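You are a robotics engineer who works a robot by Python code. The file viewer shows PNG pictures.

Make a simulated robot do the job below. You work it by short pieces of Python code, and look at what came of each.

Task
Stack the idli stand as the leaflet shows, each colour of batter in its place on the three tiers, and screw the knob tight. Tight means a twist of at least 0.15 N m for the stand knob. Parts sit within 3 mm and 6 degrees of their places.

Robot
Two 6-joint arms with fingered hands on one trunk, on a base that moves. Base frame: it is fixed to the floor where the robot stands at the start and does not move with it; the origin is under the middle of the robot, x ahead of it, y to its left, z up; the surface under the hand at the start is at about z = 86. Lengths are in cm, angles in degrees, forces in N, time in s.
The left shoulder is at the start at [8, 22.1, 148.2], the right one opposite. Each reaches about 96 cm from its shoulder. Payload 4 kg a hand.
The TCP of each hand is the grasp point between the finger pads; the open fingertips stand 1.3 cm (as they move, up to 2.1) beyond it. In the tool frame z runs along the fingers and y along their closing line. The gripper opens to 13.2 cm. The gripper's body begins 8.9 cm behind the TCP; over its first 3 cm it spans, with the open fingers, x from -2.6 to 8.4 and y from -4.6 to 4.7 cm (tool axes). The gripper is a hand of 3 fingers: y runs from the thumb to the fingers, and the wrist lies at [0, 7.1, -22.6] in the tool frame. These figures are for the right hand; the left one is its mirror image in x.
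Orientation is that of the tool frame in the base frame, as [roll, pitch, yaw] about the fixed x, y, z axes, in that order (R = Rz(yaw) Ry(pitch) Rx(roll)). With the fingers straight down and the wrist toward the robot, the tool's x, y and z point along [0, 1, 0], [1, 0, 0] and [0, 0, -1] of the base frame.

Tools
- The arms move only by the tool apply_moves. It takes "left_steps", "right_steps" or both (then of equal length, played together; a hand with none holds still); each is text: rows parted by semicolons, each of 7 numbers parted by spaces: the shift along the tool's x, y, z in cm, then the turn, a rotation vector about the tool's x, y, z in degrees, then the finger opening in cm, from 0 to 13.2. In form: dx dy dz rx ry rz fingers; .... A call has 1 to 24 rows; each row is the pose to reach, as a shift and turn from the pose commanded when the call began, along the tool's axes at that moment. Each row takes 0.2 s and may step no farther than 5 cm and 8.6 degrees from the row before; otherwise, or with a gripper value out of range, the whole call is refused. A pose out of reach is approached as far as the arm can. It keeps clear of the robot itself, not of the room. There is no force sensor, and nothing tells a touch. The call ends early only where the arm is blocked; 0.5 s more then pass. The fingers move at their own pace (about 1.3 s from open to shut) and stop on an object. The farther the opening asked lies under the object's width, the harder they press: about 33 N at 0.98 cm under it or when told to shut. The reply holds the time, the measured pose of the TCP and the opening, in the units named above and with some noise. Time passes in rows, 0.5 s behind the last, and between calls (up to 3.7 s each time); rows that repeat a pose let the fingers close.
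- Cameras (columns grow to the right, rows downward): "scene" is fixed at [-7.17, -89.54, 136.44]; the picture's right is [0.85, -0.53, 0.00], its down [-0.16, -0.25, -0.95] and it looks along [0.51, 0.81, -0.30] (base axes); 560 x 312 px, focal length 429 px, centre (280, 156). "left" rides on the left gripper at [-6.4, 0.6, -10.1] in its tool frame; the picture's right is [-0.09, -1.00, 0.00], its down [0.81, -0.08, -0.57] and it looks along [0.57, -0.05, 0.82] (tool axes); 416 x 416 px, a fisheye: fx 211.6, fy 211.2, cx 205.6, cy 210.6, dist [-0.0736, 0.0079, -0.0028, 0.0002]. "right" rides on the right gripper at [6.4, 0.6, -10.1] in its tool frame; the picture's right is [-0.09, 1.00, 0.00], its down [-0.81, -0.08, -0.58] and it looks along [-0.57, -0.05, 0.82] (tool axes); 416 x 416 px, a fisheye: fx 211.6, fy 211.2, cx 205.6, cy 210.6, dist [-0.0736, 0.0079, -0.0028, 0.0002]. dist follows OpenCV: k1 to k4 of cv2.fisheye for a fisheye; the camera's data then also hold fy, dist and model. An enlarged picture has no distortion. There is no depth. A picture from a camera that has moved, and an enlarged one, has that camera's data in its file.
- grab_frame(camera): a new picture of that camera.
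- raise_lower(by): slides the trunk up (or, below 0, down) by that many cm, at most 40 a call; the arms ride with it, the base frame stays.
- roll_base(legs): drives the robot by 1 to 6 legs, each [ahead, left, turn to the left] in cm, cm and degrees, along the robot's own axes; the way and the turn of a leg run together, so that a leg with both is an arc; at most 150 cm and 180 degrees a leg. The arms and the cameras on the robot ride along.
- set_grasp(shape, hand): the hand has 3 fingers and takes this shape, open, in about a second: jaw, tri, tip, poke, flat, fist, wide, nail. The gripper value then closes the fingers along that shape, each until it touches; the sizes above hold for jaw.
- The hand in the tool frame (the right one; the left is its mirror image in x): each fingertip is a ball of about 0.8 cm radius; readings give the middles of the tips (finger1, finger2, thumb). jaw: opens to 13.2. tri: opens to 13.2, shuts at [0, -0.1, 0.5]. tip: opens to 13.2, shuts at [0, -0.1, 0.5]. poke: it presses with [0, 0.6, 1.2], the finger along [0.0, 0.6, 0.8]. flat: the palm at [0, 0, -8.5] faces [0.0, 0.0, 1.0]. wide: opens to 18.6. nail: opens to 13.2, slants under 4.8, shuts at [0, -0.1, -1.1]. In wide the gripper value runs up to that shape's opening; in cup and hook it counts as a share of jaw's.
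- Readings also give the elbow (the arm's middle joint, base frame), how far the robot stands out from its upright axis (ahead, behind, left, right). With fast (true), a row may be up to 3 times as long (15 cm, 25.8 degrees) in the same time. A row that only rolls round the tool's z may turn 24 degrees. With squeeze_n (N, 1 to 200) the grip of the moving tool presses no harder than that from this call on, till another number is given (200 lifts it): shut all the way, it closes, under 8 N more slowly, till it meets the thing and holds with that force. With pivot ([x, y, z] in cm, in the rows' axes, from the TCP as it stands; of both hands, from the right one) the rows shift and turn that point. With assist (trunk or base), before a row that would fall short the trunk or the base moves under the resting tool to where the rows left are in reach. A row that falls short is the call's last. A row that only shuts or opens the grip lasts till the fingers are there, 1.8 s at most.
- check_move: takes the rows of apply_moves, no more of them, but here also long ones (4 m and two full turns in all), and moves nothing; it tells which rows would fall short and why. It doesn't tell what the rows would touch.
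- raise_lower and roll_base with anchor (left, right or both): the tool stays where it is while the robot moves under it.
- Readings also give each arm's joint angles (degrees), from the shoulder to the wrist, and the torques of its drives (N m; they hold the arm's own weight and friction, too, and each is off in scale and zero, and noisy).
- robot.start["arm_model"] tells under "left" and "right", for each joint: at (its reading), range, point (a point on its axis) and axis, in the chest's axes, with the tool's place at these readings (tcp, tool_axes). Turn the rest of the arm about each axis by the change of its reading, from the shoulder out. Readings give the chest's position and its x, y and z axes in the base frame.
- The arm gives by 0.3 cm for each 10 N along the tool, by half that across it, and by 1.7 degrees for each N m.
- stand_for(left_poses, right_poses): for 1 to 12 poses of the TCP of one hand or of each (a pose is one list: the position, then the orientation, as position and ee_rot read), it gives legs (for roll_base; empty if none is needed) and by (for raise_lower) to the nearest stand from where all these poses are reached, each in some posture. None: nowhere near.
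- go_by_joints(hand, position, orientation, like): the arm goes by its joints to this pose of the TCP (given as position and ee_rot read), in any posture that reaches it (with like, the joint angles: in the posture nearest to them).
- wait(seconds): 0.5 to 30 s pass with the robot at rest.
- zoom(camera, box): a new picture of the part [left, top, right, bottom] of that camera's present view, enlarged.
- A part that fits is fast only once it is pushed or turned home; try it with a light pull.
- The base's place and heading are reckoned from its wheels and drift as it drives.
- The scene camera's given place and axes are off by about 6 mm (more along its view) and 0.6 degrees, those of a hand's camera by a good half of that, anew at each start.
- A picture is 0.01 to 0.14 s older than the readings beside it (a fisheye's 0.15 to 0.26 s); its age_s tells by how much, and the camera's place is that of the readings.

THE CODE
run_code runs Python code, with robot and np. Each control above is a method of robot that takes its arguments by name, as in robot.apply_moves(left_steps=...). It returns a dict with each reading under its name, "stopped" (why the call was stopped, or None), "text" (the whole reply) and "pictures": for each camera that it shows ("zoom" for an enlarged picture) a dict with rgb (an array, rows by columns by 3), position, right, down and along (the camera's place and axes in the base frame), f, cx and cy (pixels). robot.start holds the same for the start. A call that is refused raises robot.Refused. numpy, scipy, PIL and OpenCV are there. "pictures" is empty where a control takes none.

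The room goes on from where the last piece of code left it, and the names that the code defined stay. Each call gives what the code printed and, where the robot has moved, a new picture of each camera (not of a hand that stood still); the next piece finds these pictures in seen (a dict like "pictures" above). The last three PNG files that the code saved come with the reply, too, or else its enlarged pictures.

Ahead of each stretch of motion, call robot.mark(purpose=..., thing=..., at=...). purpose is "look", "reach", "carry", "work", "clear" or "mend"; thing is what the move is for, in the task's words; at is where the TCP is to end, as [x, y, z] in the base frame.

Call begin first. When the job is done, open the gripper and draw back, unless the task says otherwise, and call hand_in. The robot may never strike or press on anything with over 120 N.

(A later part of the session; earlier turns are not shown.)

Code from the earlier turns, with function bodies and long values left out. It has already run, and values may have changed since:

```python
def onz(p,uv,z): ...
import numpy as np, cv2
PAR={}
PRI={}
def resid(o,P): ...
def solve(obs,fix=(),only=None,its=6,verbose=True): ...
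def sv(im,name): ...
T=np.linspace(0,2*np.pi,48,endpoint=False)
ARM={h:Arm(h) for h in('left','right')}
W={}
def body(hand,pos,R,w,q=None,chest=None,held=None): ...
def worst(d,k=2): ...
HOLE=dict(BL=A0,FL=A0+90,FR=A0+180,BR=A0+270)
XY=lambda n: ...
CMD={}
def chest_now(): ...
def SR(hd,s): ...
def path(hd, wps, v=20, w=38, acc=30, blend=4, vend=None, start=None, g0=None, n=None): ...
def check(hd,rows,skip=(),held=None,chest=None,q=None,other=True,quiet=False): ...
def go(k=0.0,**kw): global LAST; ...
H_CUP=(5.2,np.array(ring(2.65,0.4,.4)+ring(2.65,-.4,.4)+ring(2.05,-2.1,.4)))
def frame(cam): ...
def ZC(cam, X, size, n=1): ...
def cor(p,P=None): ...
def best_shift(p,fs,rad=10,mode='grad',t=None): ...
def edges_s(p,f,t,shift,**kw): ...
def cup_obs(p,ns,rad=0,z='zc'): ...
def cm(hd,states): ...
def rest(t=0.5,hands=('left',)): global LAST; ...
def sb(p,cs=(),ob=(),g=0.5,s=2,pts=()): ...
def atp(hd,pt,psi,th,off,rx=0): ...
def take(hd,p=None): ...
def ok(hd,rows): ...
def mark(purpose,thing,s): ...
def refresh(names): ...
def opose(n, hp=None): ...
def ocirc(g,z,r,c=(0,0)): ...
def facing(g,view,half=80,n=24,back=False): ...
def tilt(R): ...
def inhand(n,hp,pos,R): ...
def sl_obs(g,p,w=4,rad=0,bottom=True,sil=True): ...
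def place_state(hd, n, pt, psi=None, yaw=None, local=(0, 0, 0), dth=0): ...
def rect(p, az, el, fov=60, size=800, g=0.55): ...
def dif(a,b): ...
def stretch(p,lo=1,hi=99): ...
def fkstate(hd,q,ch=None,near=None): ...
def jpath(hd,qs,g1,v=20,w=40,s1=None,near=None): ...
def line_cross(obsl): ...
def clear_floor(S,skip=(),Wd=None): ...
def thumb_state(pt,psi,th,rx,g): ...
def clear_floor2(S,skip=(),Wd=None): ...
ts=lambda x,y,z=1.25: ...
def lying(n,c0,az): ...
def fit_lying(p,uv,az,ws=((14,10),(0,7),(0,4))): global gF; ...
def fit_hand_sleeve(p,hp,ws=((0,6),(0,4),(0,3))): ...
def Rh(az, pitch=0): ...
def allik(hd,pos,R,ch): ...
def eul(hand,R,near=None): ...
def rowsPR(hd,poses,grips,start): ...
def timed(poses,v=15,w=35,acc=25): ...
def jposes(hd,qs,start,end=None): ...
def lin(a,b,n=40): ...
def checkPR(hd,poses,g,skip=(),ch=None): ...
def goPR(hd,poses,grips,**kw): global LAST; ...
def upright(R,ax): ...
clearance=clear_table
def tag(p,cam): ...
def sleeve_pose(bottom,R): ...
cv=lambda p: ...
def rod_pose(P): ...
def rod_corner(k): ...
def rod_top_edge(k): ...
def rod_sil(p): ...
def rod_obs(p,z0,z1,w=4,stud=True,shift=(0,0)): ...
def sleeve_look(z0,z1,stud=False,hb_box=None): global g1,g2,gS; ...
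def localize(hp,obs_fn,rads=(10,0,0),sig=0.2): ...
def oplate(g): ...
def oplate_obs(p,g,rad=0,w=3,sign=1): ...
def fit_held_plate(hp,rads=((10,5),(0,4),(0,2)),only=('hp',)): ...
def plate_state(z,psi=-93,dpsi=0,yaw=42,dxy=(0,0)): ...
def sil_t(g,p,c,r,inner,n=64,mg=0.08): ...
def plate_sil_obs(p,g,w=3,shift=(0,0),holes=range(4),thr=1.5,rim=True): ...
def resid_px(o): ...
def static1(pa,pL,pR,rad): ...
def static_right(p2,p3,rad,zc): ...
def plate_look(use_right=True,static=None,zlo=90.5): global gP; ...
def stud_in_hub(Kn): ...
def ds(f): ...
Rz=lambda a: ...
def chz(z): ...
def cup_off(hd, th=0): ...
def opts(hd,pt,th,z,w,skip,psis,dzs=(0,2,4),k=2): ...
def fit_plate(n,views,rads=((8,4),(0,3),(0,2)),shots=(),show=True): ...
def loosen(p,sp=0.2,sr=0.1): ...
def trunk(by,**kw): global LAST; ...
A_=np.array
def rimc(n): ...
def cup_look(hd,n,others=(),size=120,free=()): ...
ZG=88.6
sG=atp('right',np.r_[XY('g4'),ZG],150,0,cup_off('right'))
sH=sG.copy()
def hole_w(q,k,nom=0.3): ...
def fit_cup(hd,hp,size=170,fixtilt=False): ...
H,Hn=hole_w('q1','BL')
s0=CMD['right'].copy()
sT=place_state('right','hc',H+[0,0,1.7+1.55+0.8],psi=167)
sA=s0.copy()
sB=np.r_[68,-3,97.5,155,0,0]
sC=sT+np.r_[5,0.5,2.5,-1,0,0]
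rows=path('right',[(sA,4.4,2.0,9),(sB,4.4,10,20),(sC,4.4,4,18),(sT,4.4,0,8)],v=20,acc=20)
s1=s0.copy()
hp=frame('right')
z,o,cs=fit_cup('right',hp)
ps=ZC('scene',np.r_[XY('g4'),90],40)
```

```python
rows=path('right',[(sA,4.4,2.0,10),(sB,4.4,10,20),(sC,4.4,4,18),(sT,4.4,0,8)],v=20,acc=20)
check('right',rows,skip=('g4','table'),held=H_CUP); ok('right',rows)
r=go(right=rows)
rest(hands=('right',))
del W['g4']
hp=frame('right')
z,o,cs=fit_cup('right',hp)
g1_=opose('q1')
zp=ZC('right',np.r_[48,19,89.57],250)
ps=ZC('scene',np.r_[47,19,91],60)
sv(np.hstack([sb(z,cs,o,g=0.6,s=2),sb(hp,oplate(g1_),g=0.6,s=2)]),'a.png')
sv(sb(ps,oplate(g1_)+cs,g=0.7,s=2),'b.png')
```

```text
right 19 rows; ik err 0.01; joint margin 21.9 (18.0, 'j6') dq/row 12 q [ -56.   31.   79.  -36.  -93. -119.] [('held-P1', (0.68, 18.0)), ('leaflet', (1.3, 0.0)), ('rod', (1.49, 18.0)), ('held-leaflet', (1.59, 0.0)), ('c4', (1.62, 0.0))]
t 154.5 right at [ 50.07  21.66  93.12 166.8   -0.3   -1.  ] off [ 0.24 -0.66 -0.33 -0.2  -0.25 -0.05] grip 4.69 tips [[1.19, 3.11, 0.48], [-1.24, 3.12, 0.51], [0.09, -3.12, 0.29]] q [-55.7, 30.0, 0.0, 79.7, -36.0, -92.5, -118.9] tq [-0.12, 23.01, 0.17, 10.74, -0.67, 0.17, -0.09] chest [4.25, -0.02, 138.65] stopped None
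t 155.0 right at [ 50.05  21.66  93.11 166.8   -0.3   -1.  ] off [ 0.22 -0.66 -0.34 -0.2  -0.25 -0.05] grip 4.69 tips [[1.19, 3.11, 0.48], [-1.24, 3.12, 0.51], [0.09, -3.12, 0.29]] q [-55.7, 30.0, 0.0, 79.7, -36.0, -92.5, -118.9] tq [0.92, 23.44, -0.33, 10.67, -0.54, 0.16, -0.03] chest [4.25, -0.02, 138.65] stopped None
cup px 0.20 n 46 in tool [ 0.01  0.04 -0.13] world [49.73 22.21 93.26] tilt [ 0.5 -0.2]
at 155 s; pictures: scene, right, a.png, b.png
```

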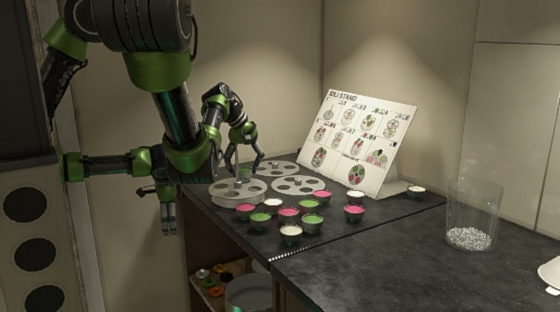

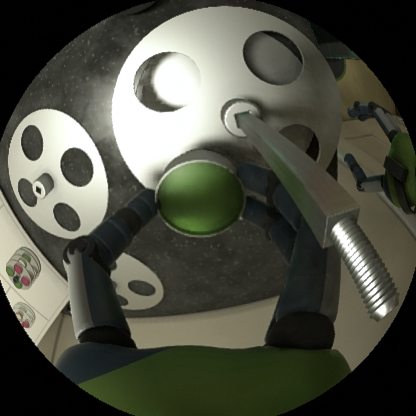

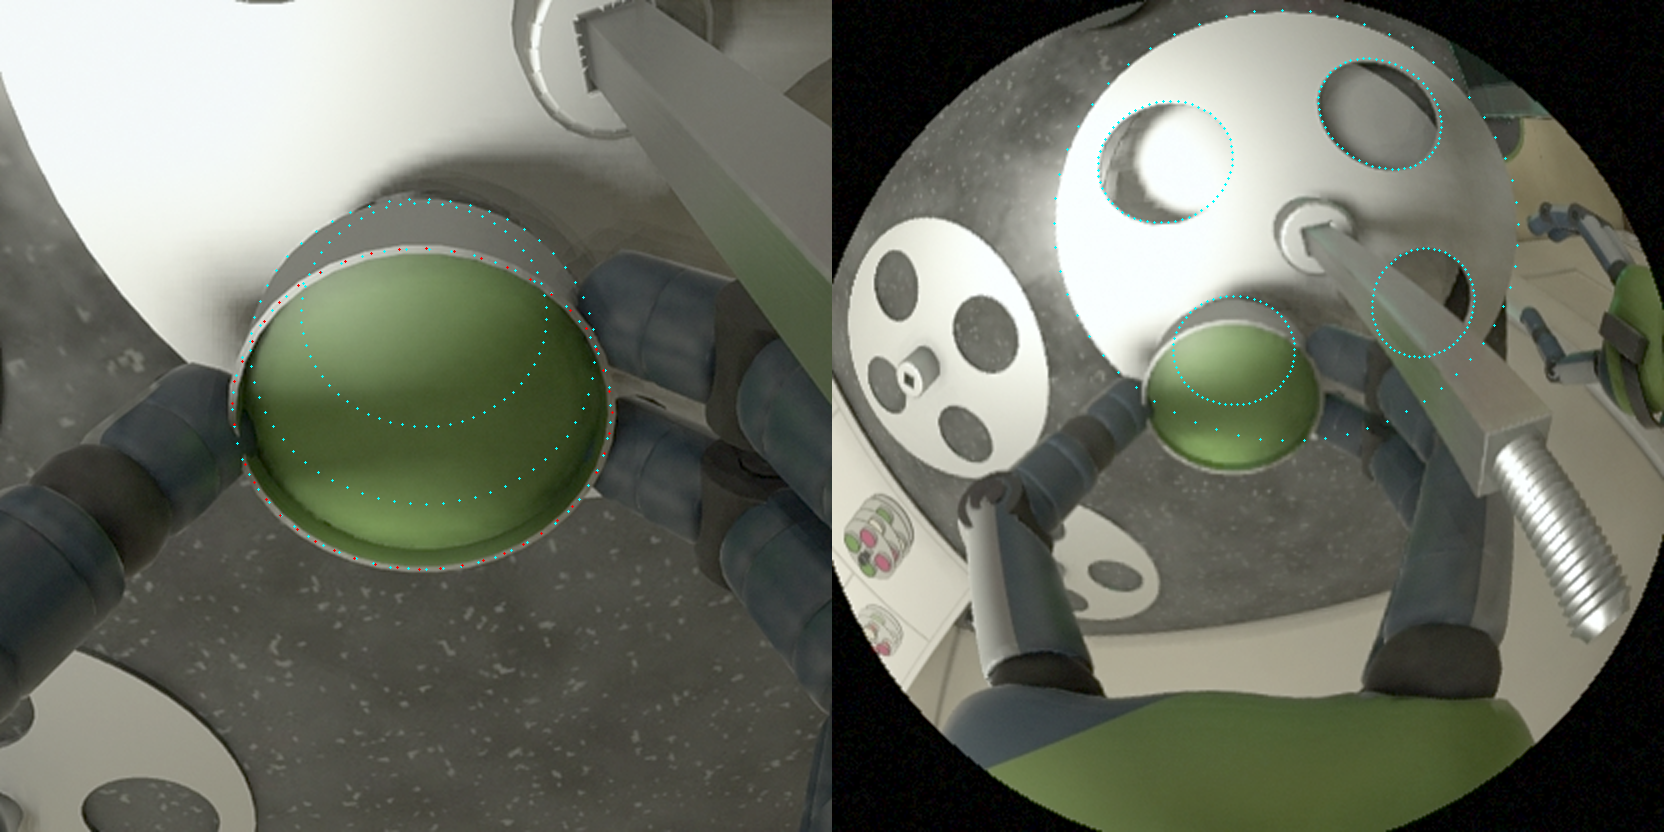

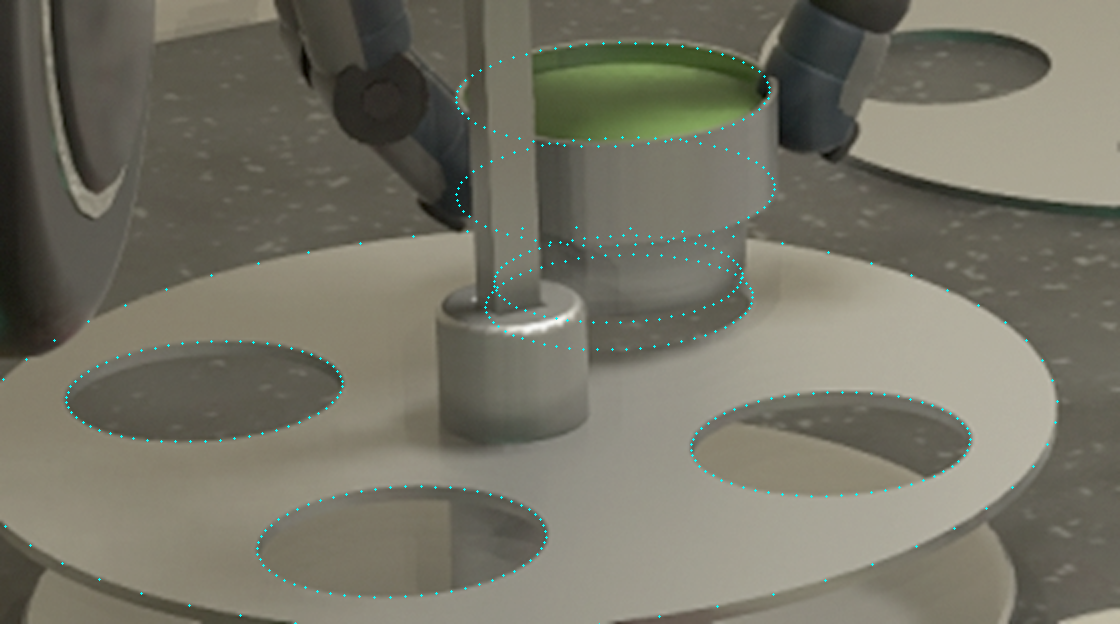

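```python
def hole_look(hd,q,k,hp=None,skipholes=(),size=170):
    hp=hp or frame(hd); s=loosen(hp,0.25,0.15)
    z,oc,cs=fit_cup(hd,hp,size)
    g=opose(q); o,R=g(PAR)
    yaw=np.degrees(np.arctan2(R[1,0],R[0,0]))
    idx=lambda kk:int(round((HOLE[kk]-yaw)/90))%4
    holes=[i for i in range(4) if i not in [idx(kk) for kk in (k,)+tuple(skipholes)]]
    for rad,w in ((5,3),(0,2),(0,2)):
        sh=best_shift(hp,[oplate(g)[0]]+[oplate(g)[1+i] for i in holes],rad) if rad else (0,0)
        ob=[x for x in plate_sil_obs(hp,g,w=w,shift=sh,holes=holes,thr=2.5) if x is not None]
        solve(ob,only=(s+'_',),verbose=False)
    print('plate px',[(round(float(np.median(abs(resid(x,PAR)*x['sig']))),2),len(x['t'])) for x in ob],'shot',np.round([PAR[s+'_'+a+str(i)] for a in 'pr' for i in range(3)],2))
    take(hd,hp)
    H,Hn=hole_w(q,k); oc_,Rc=opose('hc',hp)(PAR)
    ft=oc_-3.25*Rc[:,2]
    print('foot - hole',(ft-H).round(2),'rim - hole',(oc_-H).round(2),'tilt',tilt(Rc).round(1),'nominal - hole',(Hn-H[:2]).round(2))
    sv(np.hstack([sb(z,cs,oc,g=0.6,s=2),sb(hp,oplate(g),ob,g=0.6,s=2)]),'a.png')
    ps=ZC('scene',(H+o)/2+[0,0,1.5],60)
    sv(sb(ps,oplate(g)+cs,g=0.7,s=2),'b.png')
    return hp
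hp=hole_look('right','q1','BL')
```

```text
cup px 0.18 n 46 in tool [ 0.    0.04 -0.13] world [49.74 22.21 93.25] tilt [ 0.5 -0.2]
plate px [(0.11, 67), (0.18, 15), (0.24, 29), (0.34, 14)] shot [-0.04  0.05 -0.14  0.04  0.03  0.13]
right true [ 49.79  22.16  93.26 167.11  -0.29  -0.96] true-cmd [-0.04 -0.16 -0.19  0.11 -0.24 -0.01]
foot - hole [-0.03 -0.12  0.57] rim - hole [-0.   -0.14  3.82] tilt [ 0.6 -0.2] nominal - hole [ 0.09 -0.15]
at 155 s; pictures: a.png, b.png
```

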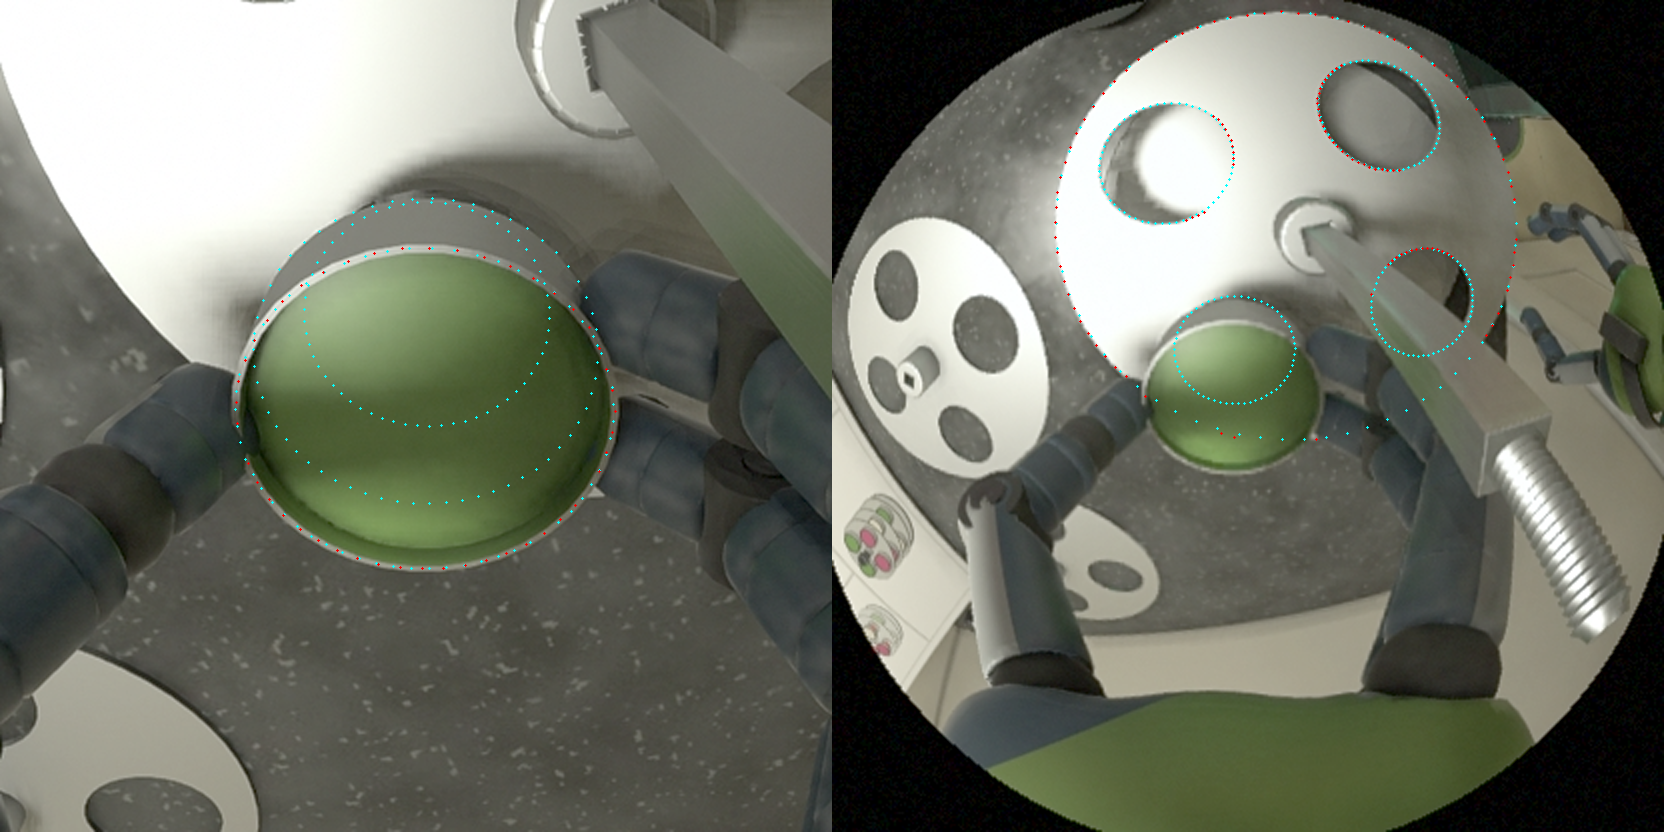

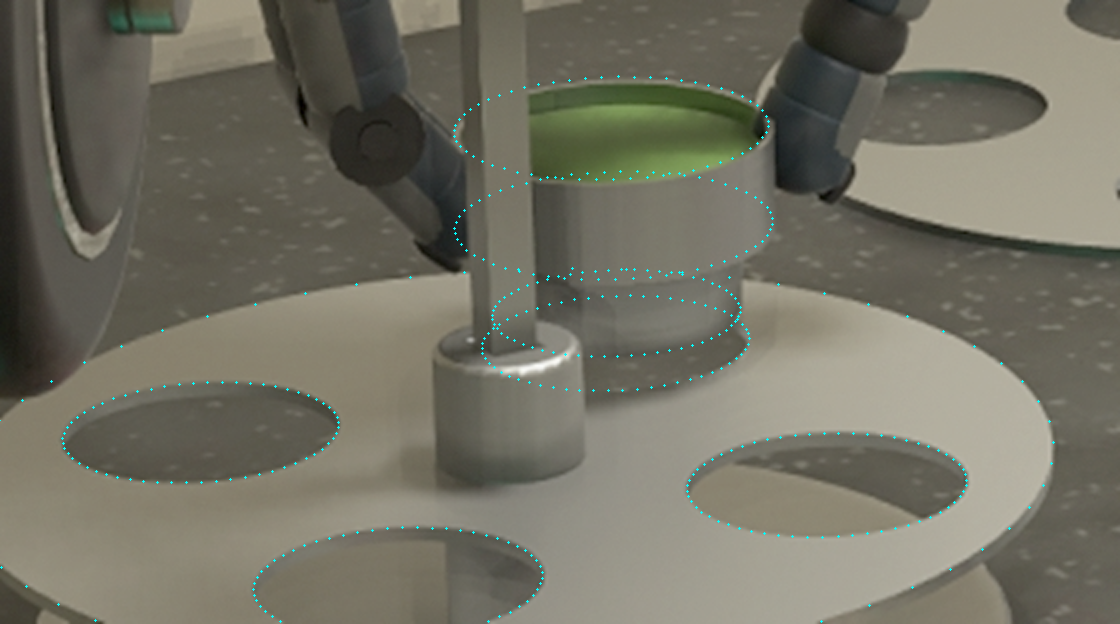

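```python
def lower_cup(hd,q,k,hp,seat=1.8,g=4.4,frac=0.3):
    H,Hn=hole_w(q,k); oc_,Rc=opose('hc',hp)(PAR)
    ft=oc_-2.6*Rc[:,2]
    d=H[:2]+frac*(Hn-H[:2])-ft[:2]
    s0=CMD[hd].copy(); dz=oc_[2]-H[2]-seat
    gap=oc_[2]-3.25-H[2]
    sA=s0.copy(); sA[:2]+=d; sA[2]-=min(max(gap-0.25,0.1),dz/2)
    sB=s0.copy(); sB[:2]+=d; sB[2]-=dz
    rows=path(hd,[(sA,g,0.1),(sB,g)],v=3.5,acc=8)
    print('shift',d.round(2),'down %.2f'%dz,len(rows))
    return rows
rows=lower_cup('right','q1','BL',hp)
mark('carry','green cup',rows[-1])
r=go(right=rows); rest(hands=('right',))
hp=hole_look('right','q1','BL')
```

```text
shift [0.06 0.08] down 2.02 5
t 156.4 right at [ 50.44  21.87  91.02 166.8   -0.3   -1.  ] off [ 0.59 -0.37 -0.22 -0.31 -0.01 -0.04] grip 4.69 tips [[1.19, 3.11, 0.48], [-1.24, 3.12, 0.51], [0.09, -3.12, 0.29]] q [-55.6, 29.5, 0.0, 76.9, -35.9, -89.9, -117.1] tq [0.74, 22.63, -0.38, 9.95, -0.68, 0.21, -0.01] chest [4.24, -0.02, 138.65] stopped None
t 156.9 right at [ 50.44  21.87  90.99 166.8   -0.3   -1.  ] off [ 0.59 -0.37 -0.25 -0.31 -0.01 -0.04] grip 4.69 tips [[1.19, 3.11, 0.48], [-1.24, 3.12, 0.51], [0.09, -3.12, 0.29]] q [-55.6, 29.5, 0.0, 76.9, -35.9, -89.9, -117.1] tq [1.28, 22.5, -0.14, 10.16, -0.58, 0.22, -0.08] chest [4.24, -0.02, 138.65] stopped None
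cup px 0.21 n 47 in tool [-0.    0.04 -0.14] world [49.99 22.27 91.26] tilt [0.7 0.5]
plate px [(0.56, 69), (0.65, 20), (0.35, 28), (0.36, 13)] shot [-0.06 -0.03 -0.05 -0.12  0.36 -0.29]
right true [ 50.    22.23  91.15 167.54  -0.2   -0.98] true-cmd [ 0.15 -0.01 -0.08  0.43  0.1  -0.02]
foot - hole [ 0.16 -0.08 -1.52] rim - hole [ 0.2  -0.06  1.73] tilt [0.8 0.3] nominal - hole [ 0.09 -0.15]
at 157 s; pictures: scene, right, a.png, b.png
```

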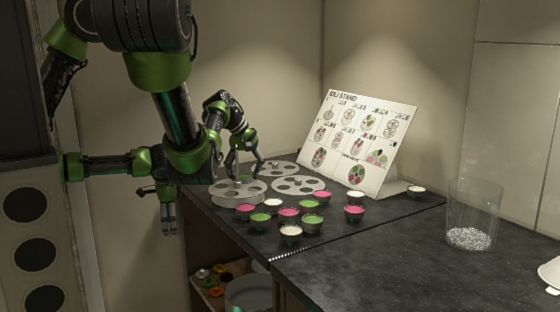

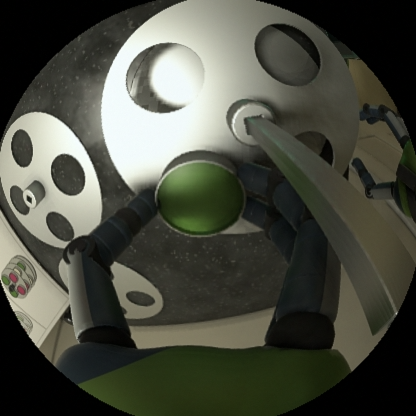

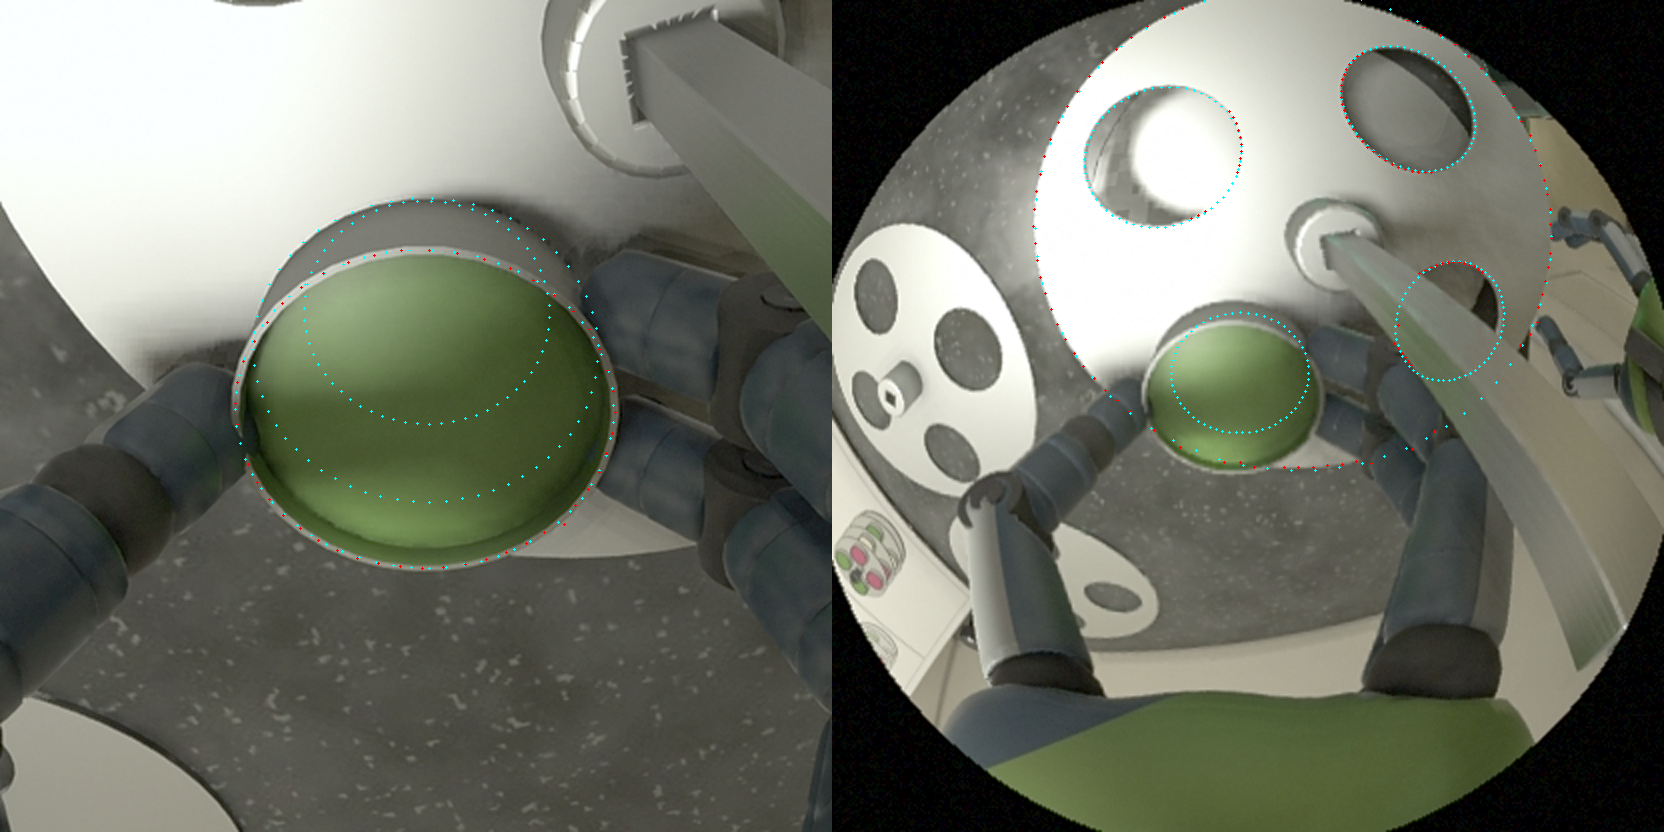

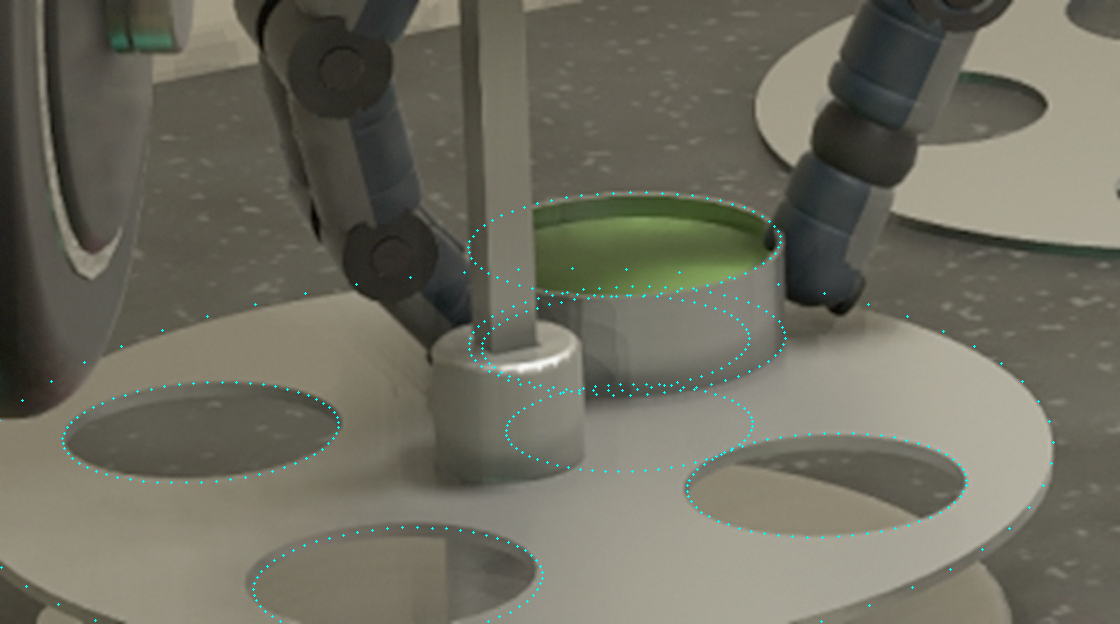

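```python
def cupW(name,H): W[name]=[(H[0],H[1],2.65,H[2],H[2]+1.8)]
H,_=hole_w('q1','BL'); cupW('1BL',H+[0.1,-0.1,0])
s0=CMD['right'].copy()
sA=s0.copy(); sA[2]+=4.0
sA2=s0+np.r_[4,0.5,6.5,-2,1,0]
sB=np.r_[70,2,105,160,7,0]
TH4=12
sG=atp('right',np.r_[XY('c4'),88.5+5.5+16.6],158,TH4,cup_off('right',TH4))
rows=np.r_[[np.r_[s0,5.9]],path('right',[(sA,5.9,1.5,10),(sA2,5.9,3,16),(sB,5.9,10,22),(sG,5.9)],v=22,g0=5.9)]
print(rows.round(1)); check('right',rows,skip=('table',)); ok('right',rows)
sD=sG-np.r_[0,0,16.6,0,0,0]
q=ARM['right'].any(sG[:3],SR('right',sG),chest_now())
for dz in (0,5,10,16.6):
    print(worst(clearance(body('right',sG[:3]-[0,0,dz],SR('right',sG),5.9,q,chest_now()-[0,0,dz])),3))
# same postures as at trunk 122: test by raising the targets
sP=atp('right',np.r_[XY('c4'),88.5+16.6],158,TH4,cup_off('right',TH4))
Hb,_=hole_w('q1','BR')
for psi in (180,190,200):
    sQ=atp('right',Hb+[0,0,1+16.6],psi,TH4,cup_off('right',TH4))
    print(psi,cm('right',np.array([sA,sB,sG,sP,sP+np.r_[0,0,5,0,0,0],sQ+np.r_[8,-5,5,0,0,0],sQ+np.r_[0,0,3,0,0,0],sQ])))
```

```text
[[ 50.   22.2  91.2 167.5  -0.2  -1.    5.9]
 [ 50.   22.2  91.8 167.5  -0.2  -1.    5.9]
 [ 50.   22.2  93.5 167.5  -0.2  -1.    5.9]
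 [ 50.8  22.3  95.6 167.1   0.   -1.    5.9]
 [ 53.5  22.3  97.3 165.8   0.7  -1.    5.9]
 [ 56.3  19.8  98.7 164.8   1.7  -0.8   5.9]
 [ 58.8  16.6  99.8 163.9   2.6  -0.7   5.9]
 [ 61.3  13.3 101.  163.    3.6  -0.5   5.9]
 [ 63.8  10.  102.1 162.2   4.6  -0.4   5.9]
 [ 66.4   6.9 103.3 161.3   5.6  -0.2   5.9]
 [ 69.2   3.9 104.4 160.6   6.5  -0.1   5.9]
 [ 72.3   1.1 105.6 160.    7.4  -0.1   5.9]
 [ 75.6  -1.4 106.6 159.5   8.4  -0.    5.9]
 [ 79.   -3.7 107.7 159.1   9.2   0.    5.9]
 [ 82.5  -5.9 108.8 158.8  10.1   0.    5.9]
 [ 85.8  -7.9 109.8 158.4  10.9   0.    5.9]
 [ 88.2  -9.5 110.5 158.2  11.5   0.    5.9]
 [ 89.6 -10.4 110.9 158.1  11.9   0.    5.9]
 [ 90.2 -10.7 111.1 158.   12.    0.    5.9]]
right 19 rows; ik err 0.01; joint margin 20.6 (3.0, 'j6') dq/row 11 q [  -8.   70.   33.  -12.  -63. -144.] [('P1', (0.15, 0.0)), ('1BL', (0.35, 1.0)), ('rod', (1.2, 0.0)), ('sl', (1.76, 0.0)), ('bwall', (1.85, 18.0))]
[('bwall', 1.85), ('leaflet', 4.81), ('glass', 18.1)]
[('bwall', 1.85), ('leaflet', 2.87), ('glass', 13.95)]
[('bwall', 1.85), ('leaflet', 1.87), ('c4', 10.15)]
[('leaflet', 1.73), ('bwall', 1.85), ('c4', 3.65)]
180 every row is in reach
190 every row is in reach
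200 every row is in reach
at 157 s; pictures: scene
```

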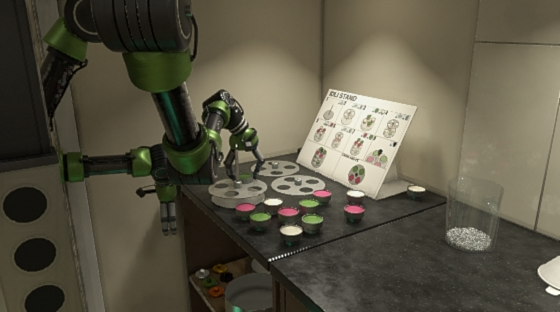

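```python
mark('clear','green cup',sA2)
n=4
r=go(right=rows[:1])
mark('reach','cream cup',sD)
r=go(right=rows[1:])
ps=ZC('scene',np.r_[XY('R'),90],60)
hp=frame('right')
cs=[rimc('c4'),rimc('c3')]
wl=lambda P,t:np.c_[np.full(len(t),98.1),-25+t*4,np.full(len(t),86.07)]
sv(sb(hp,cs+[wl],g=0.7,s=2),'a.png')
obs=fit_plate('q1',[ps],rads=((0,4),(0,2)))
sv(sb(ps,oplate(opose('q1')),obs,g=0.7,s=2),'b.png')
```

```text
t 158.1 right at [ 50.44  21.87  90.99 166.8   -0.3   -1.  ] off [ 0.44 -0.36 -0.16 -0.74 -0.1  -0.02] grip 5.86 tips [[1.12, 3.71, 0.5], [-1.2, 3.71, 0.47], [0.01, -3.74, 0.45]] q [-55.6, 29.5, 0.0, 76.9, -35.9, -89.9, -117.1] tq [1.6, 21.62, 0.05, 10.01, -0.46, 0.25, -0.05] chest [4.24, -0.02, 138.65] stopped None
t 162.3 right at [ 90.   -11.73 111.13 157.4   11.9    0.  ] off [-0.19 -1.    0.05 -0.6  -0.1   0.  ] grip 5.85 tips [[1.12, 3.71, 0.5], [-1.2, 3.71, 0.47], [0.01, -3.74, 0.45]] q [-7.9, 67.6, 0.0, 38.1, -11.6, -65.7, -144.7] tq [1.47, 32.93, 0.17, 10.6, 0.01, 0.49, -0.18] chest [4.44, -0.02, 138.48] stopped None
q1 px 0.55 n 101 pos [46.23 19.3  89.33] - rod [0.32 0.69] tilt [ 0.34 -0.32] yaw 43.72
at 162 s; pictures: scene, right, a.png, b.png
```

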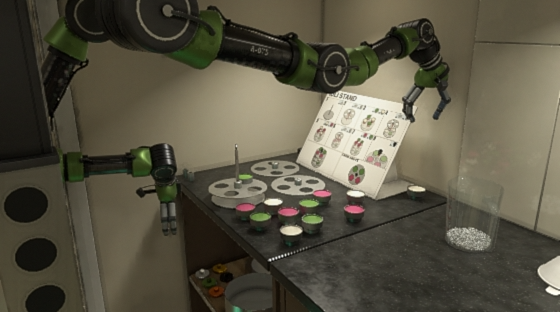

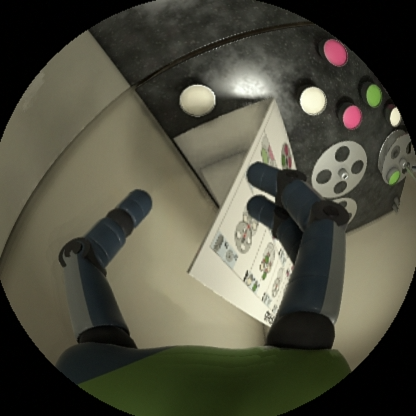

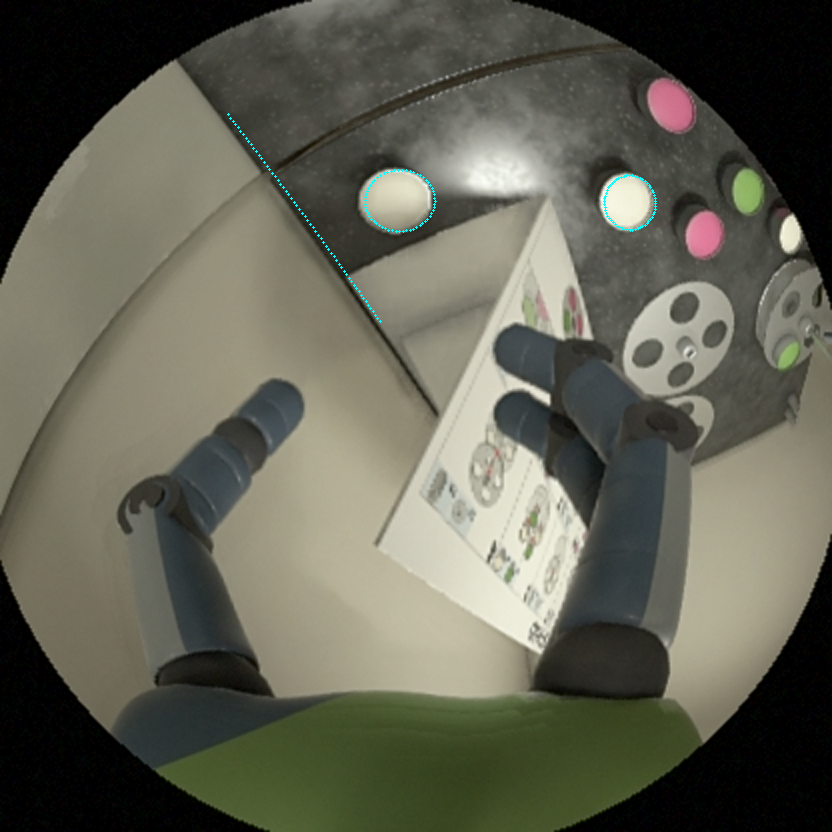

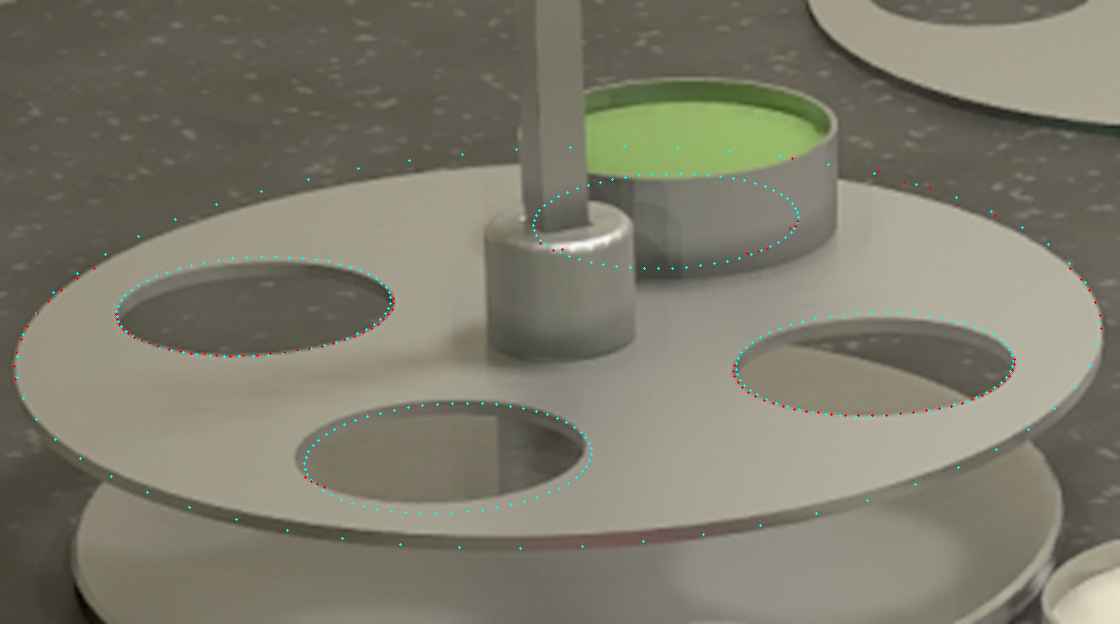

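```python
def pin(n,z,sxy=0.04,sz=0.04):
    for k,v,s in (('x',PAR['Rx']+0.02,sxy),('y',PAR['Ry'],sxy),('z',z,sz)):
        PAR[n+k]=v; PRI[n+k]=(v,s)
def refit(q,views,filled=(),shots=(),ws=(10,6,3,2),out='b.png'):
    g=opose(q)
    for w in ws:
        o,R=g(PAR); yaw=np.degrees(np.arctan2(R[1,0],R[0,0]))
        holes=[i for i in range(4) if i not in [int(round((HOLE[kk]-yaw)/90))%4 for kk in filled]]
        obs=[x for p in views for x in plate_sil_obs(p,g,w=w,holes=holes,thr=2) if x is not None]
        solve(obs,only=(q,)+tuple(s+'_' for s in shots),verbose=False)
    o,R=g(PAR)
    print(q,[(round(float(np.median(abs(resid(x,PAR)*x['sig']))),2),len(x['t'])) for x in obs],'pos',o.round(2),'tilt',tilt(R).round(2),'yaw %.2f'%(np.degrees(np.arctan2(R[1,0],R[0,0]))))
    sv(sb(views[0],oplate(g),obs,g=0.7,s=2),out)
pin('q1',89.57)
refit('q1',[ps],('BL',))
r=trunk(-16.6)
rest(hands=('right',))
hp=cup_look('right','c4',('c3','p4','p3'))
```

```text
q1 [(0.15, 43), (0.13, 33), (0.17, 33), (0.12, 34)] pos [45.91 18.63 89.58] tilt [1.17 1.09] yaw 42.39
t 165.0 left at [  27.32   26.89   62.18 -110.      0.2     0.3 ] off [ 0.32 -0.11 -0.42  0.    0.2   0.3 ] grip 5.81 tips [[-1.22, 3.78, 0.51], [1.15, 3.53, 0.5], [0.1, -3.83, 0.37]] q [-7.5, -40.5, 0.0, 126.6, -40.1, -78.9, -96.5] tq [0.13, -3.17, 0.56, 7.75, -0.3, 0.09, -0.02] chest [4.39, -0.18, 121.97] stopped None
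t 165.0 right at [ 90.   -11.75  94.65 157.4   12.     0.1 ] off [-0.19 -1.02  0.08 -0.6  -0.    0.1 ] grip 5.85 tips [[1.12, 3.71, 0.5], [-1.2, 3.71, 0.47], [0.01, -3.74, 0.45]] q [-7.9, 67.6, 0.0, 38.4, -11.6, -65.9, -144.8] tq [0.83, 32.29, 0.08, 11.08, 0.08, 0.46, -0.07] chest [4.39, -0.18, 121.97] stopped None
t 165.5 right at [ 90.   -11.77  94.61 157.4   11.9    0.1 ] off [-0.19 -1.04  0.04 -0.6  -0.1   0.1 ] grip 5.85 tips [[1.12, 3.71, 0.5], [-1.2, 3.71, 0.47], [0.01, -3.74, 0.45]] q [-7.9, 67.6, 0.0, 38.4, -11.6, -65.9, -144.8] tq [1.36, 32.09, -0.18, 9.4, -0.15, 0.34, 0.02] chest [4.4, -0.18, 121.96] stopped None
c4 px 0.20 n 48 others [(0.77, 46), (0.3, 30)] shot [0.05 0.01 0.17 0.01 0.3  0.21]
right true [ 89.72 -10.92  94.61 157.75  12.01  -0.18] true-cmd [-0.46 -0.19  0.04 -0.25  0.01 -0.18]
at 166 s; pictures: scene, right, left, b.png, a.png
```

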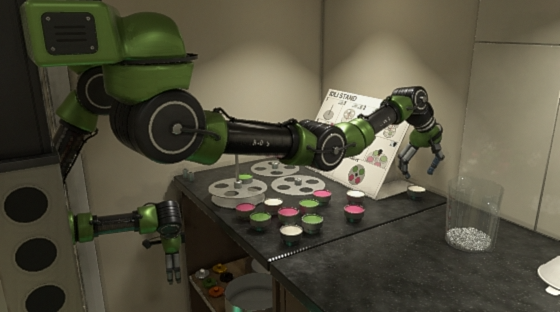

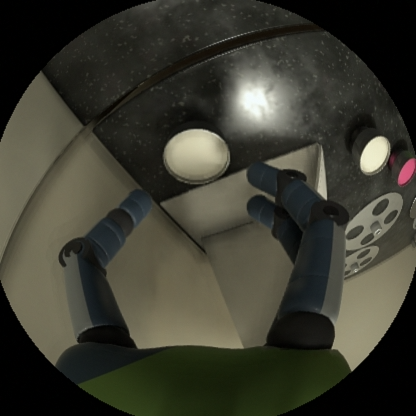

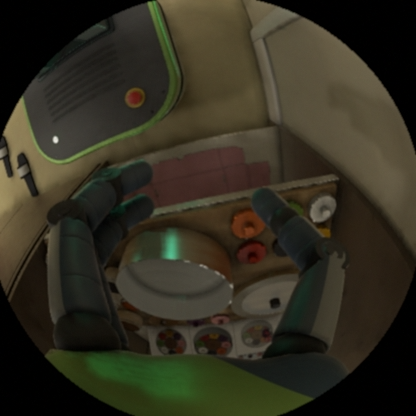

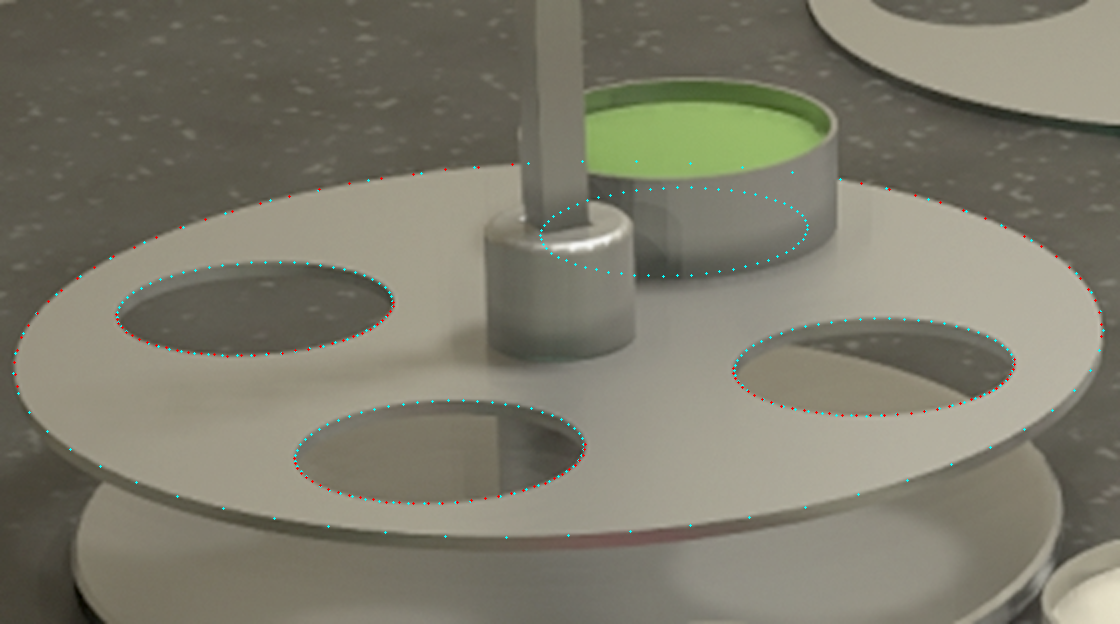

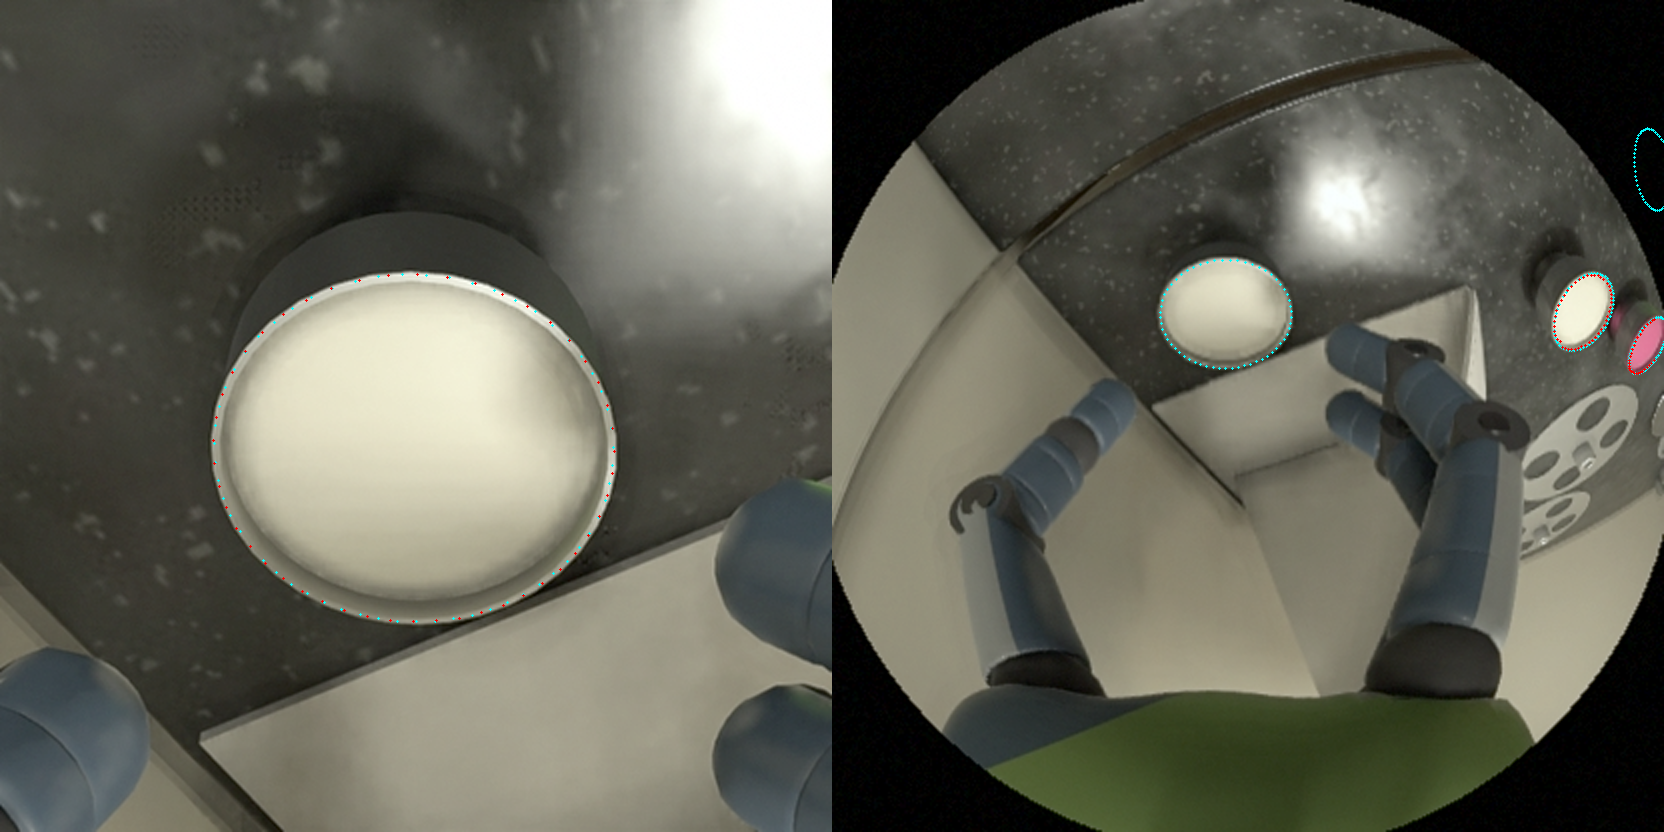

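```python
ZG=88.5
def grasp_cup(hd,n,psi,th=0,w=5.9,g=4.4,thing='cup',zg=None,run=True):
    sG=atp(hd,np.r_[XY(n),zg or ZG],psi,th,cup_off(hd,th))
    sH=sG.copy(); sH[2]+=2.8
    rows=path(hd,[(sH,w,1.2),(sG,w,0,6)],v=10,acc=20)
    check(hd,rows,skip=('table',)); ok(hd,rows)
    if not run: return rows
    mark('reach',thing,sG)
    go(**{hd:np.r_[rows,[np.r_[sG,g]]]},squeeze_n=8)
    rest(hands=(hd,))
    hp=frame(hd); s=loosen(hp,0.25,0.1)
    z=ZC(hd,np.r_[XY(n),89.3],170)
    for rad in (14,0,0):
        o=cup_obs(z,[n],rad); solve(o,only=(s+'_p',),verbose=False)
    take(hd,hp)
    inhand('hc',hp,np.r_[XY(n),PAR['zc']],np.eye(3))
    for k in 'uv': PRI['hc'+k]=(0,1.0)
    z,o,cs=fit_cup(hd,hp)
    ps=ZC('scene',np.r_[XY(n),89],45)
    sv(np.hstack([sb(z,cs,o,g=0.6,s=1)[40:352],sb(ps,g=0.7,s=1)]),'a.png')
    return hp
hp=grasp_cup('right','c4',158,TH4,thing='cream cup')
```

```text
right 6 rows; ik err 0.01; joint margin 26.3 (5.0, 'j4') dq/row 3 q [  -8.   68.   28.  -13.  -57. -142.] [('c4', (0.37, 5.0)), ('leaflet', (1.84, 0.0)), ('bwall', (1.85, 5.0)), ('leafback', (2.77, 5.0)), ('glass', (7.75, 0.0))]
t 168.3 right at [ 90.53 -11.54  89.   157.5   11.7    0.4 ] off [ 0.34 -0.81  0.02 -0.5  -0.3   0.4 ] grip 4.71 tips [[1.25, 3.09, 0.47], [-1.26, 3.13, 0.59], [0.05, -3.19, 0.37]] q [-8.1, 67.7, 0.0, 28.8, -13.2, -56.4, -142.2] tq [0.44, 32.91, -0.88, 10.08, -0.12, 0.49, -0.04] chest [4.41, -0.18, 121.96] stopped None
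t 168.8 right at [ 90.53 -11.54  89.   157.5   11.7    0.4 ] off [ 0.34 -0.81  0.02 -0.5  -0.3   0.4 ] grip 4.72 tips [[1.25, 3.09, 0.47], [-1.26, 3.13, 0.59], [0.05, -3.19, 0.37]] q [-8.1, 67.7, 0.0, 28.8, -13.2, -56.4, -142.2] tq [0.77, 33.27, -0.65, 9.95, -0.06, 0.46, -0.12] chest [4.41, -0.18, 121.96] stopped None
right true [ 90.19 -10.61  89.   157.77  11.96   0.49] true-cmd [ 0.    0.12  0.02 -0.23 -0.04  0.49]
cup px 0.15 n 48 in tool [-0.08  0.05 -0.28] world [ 90.14 -10.57  89.29] tilt [-0.5  0. ]
at 169 s; pictures: scene, right, a.png
```

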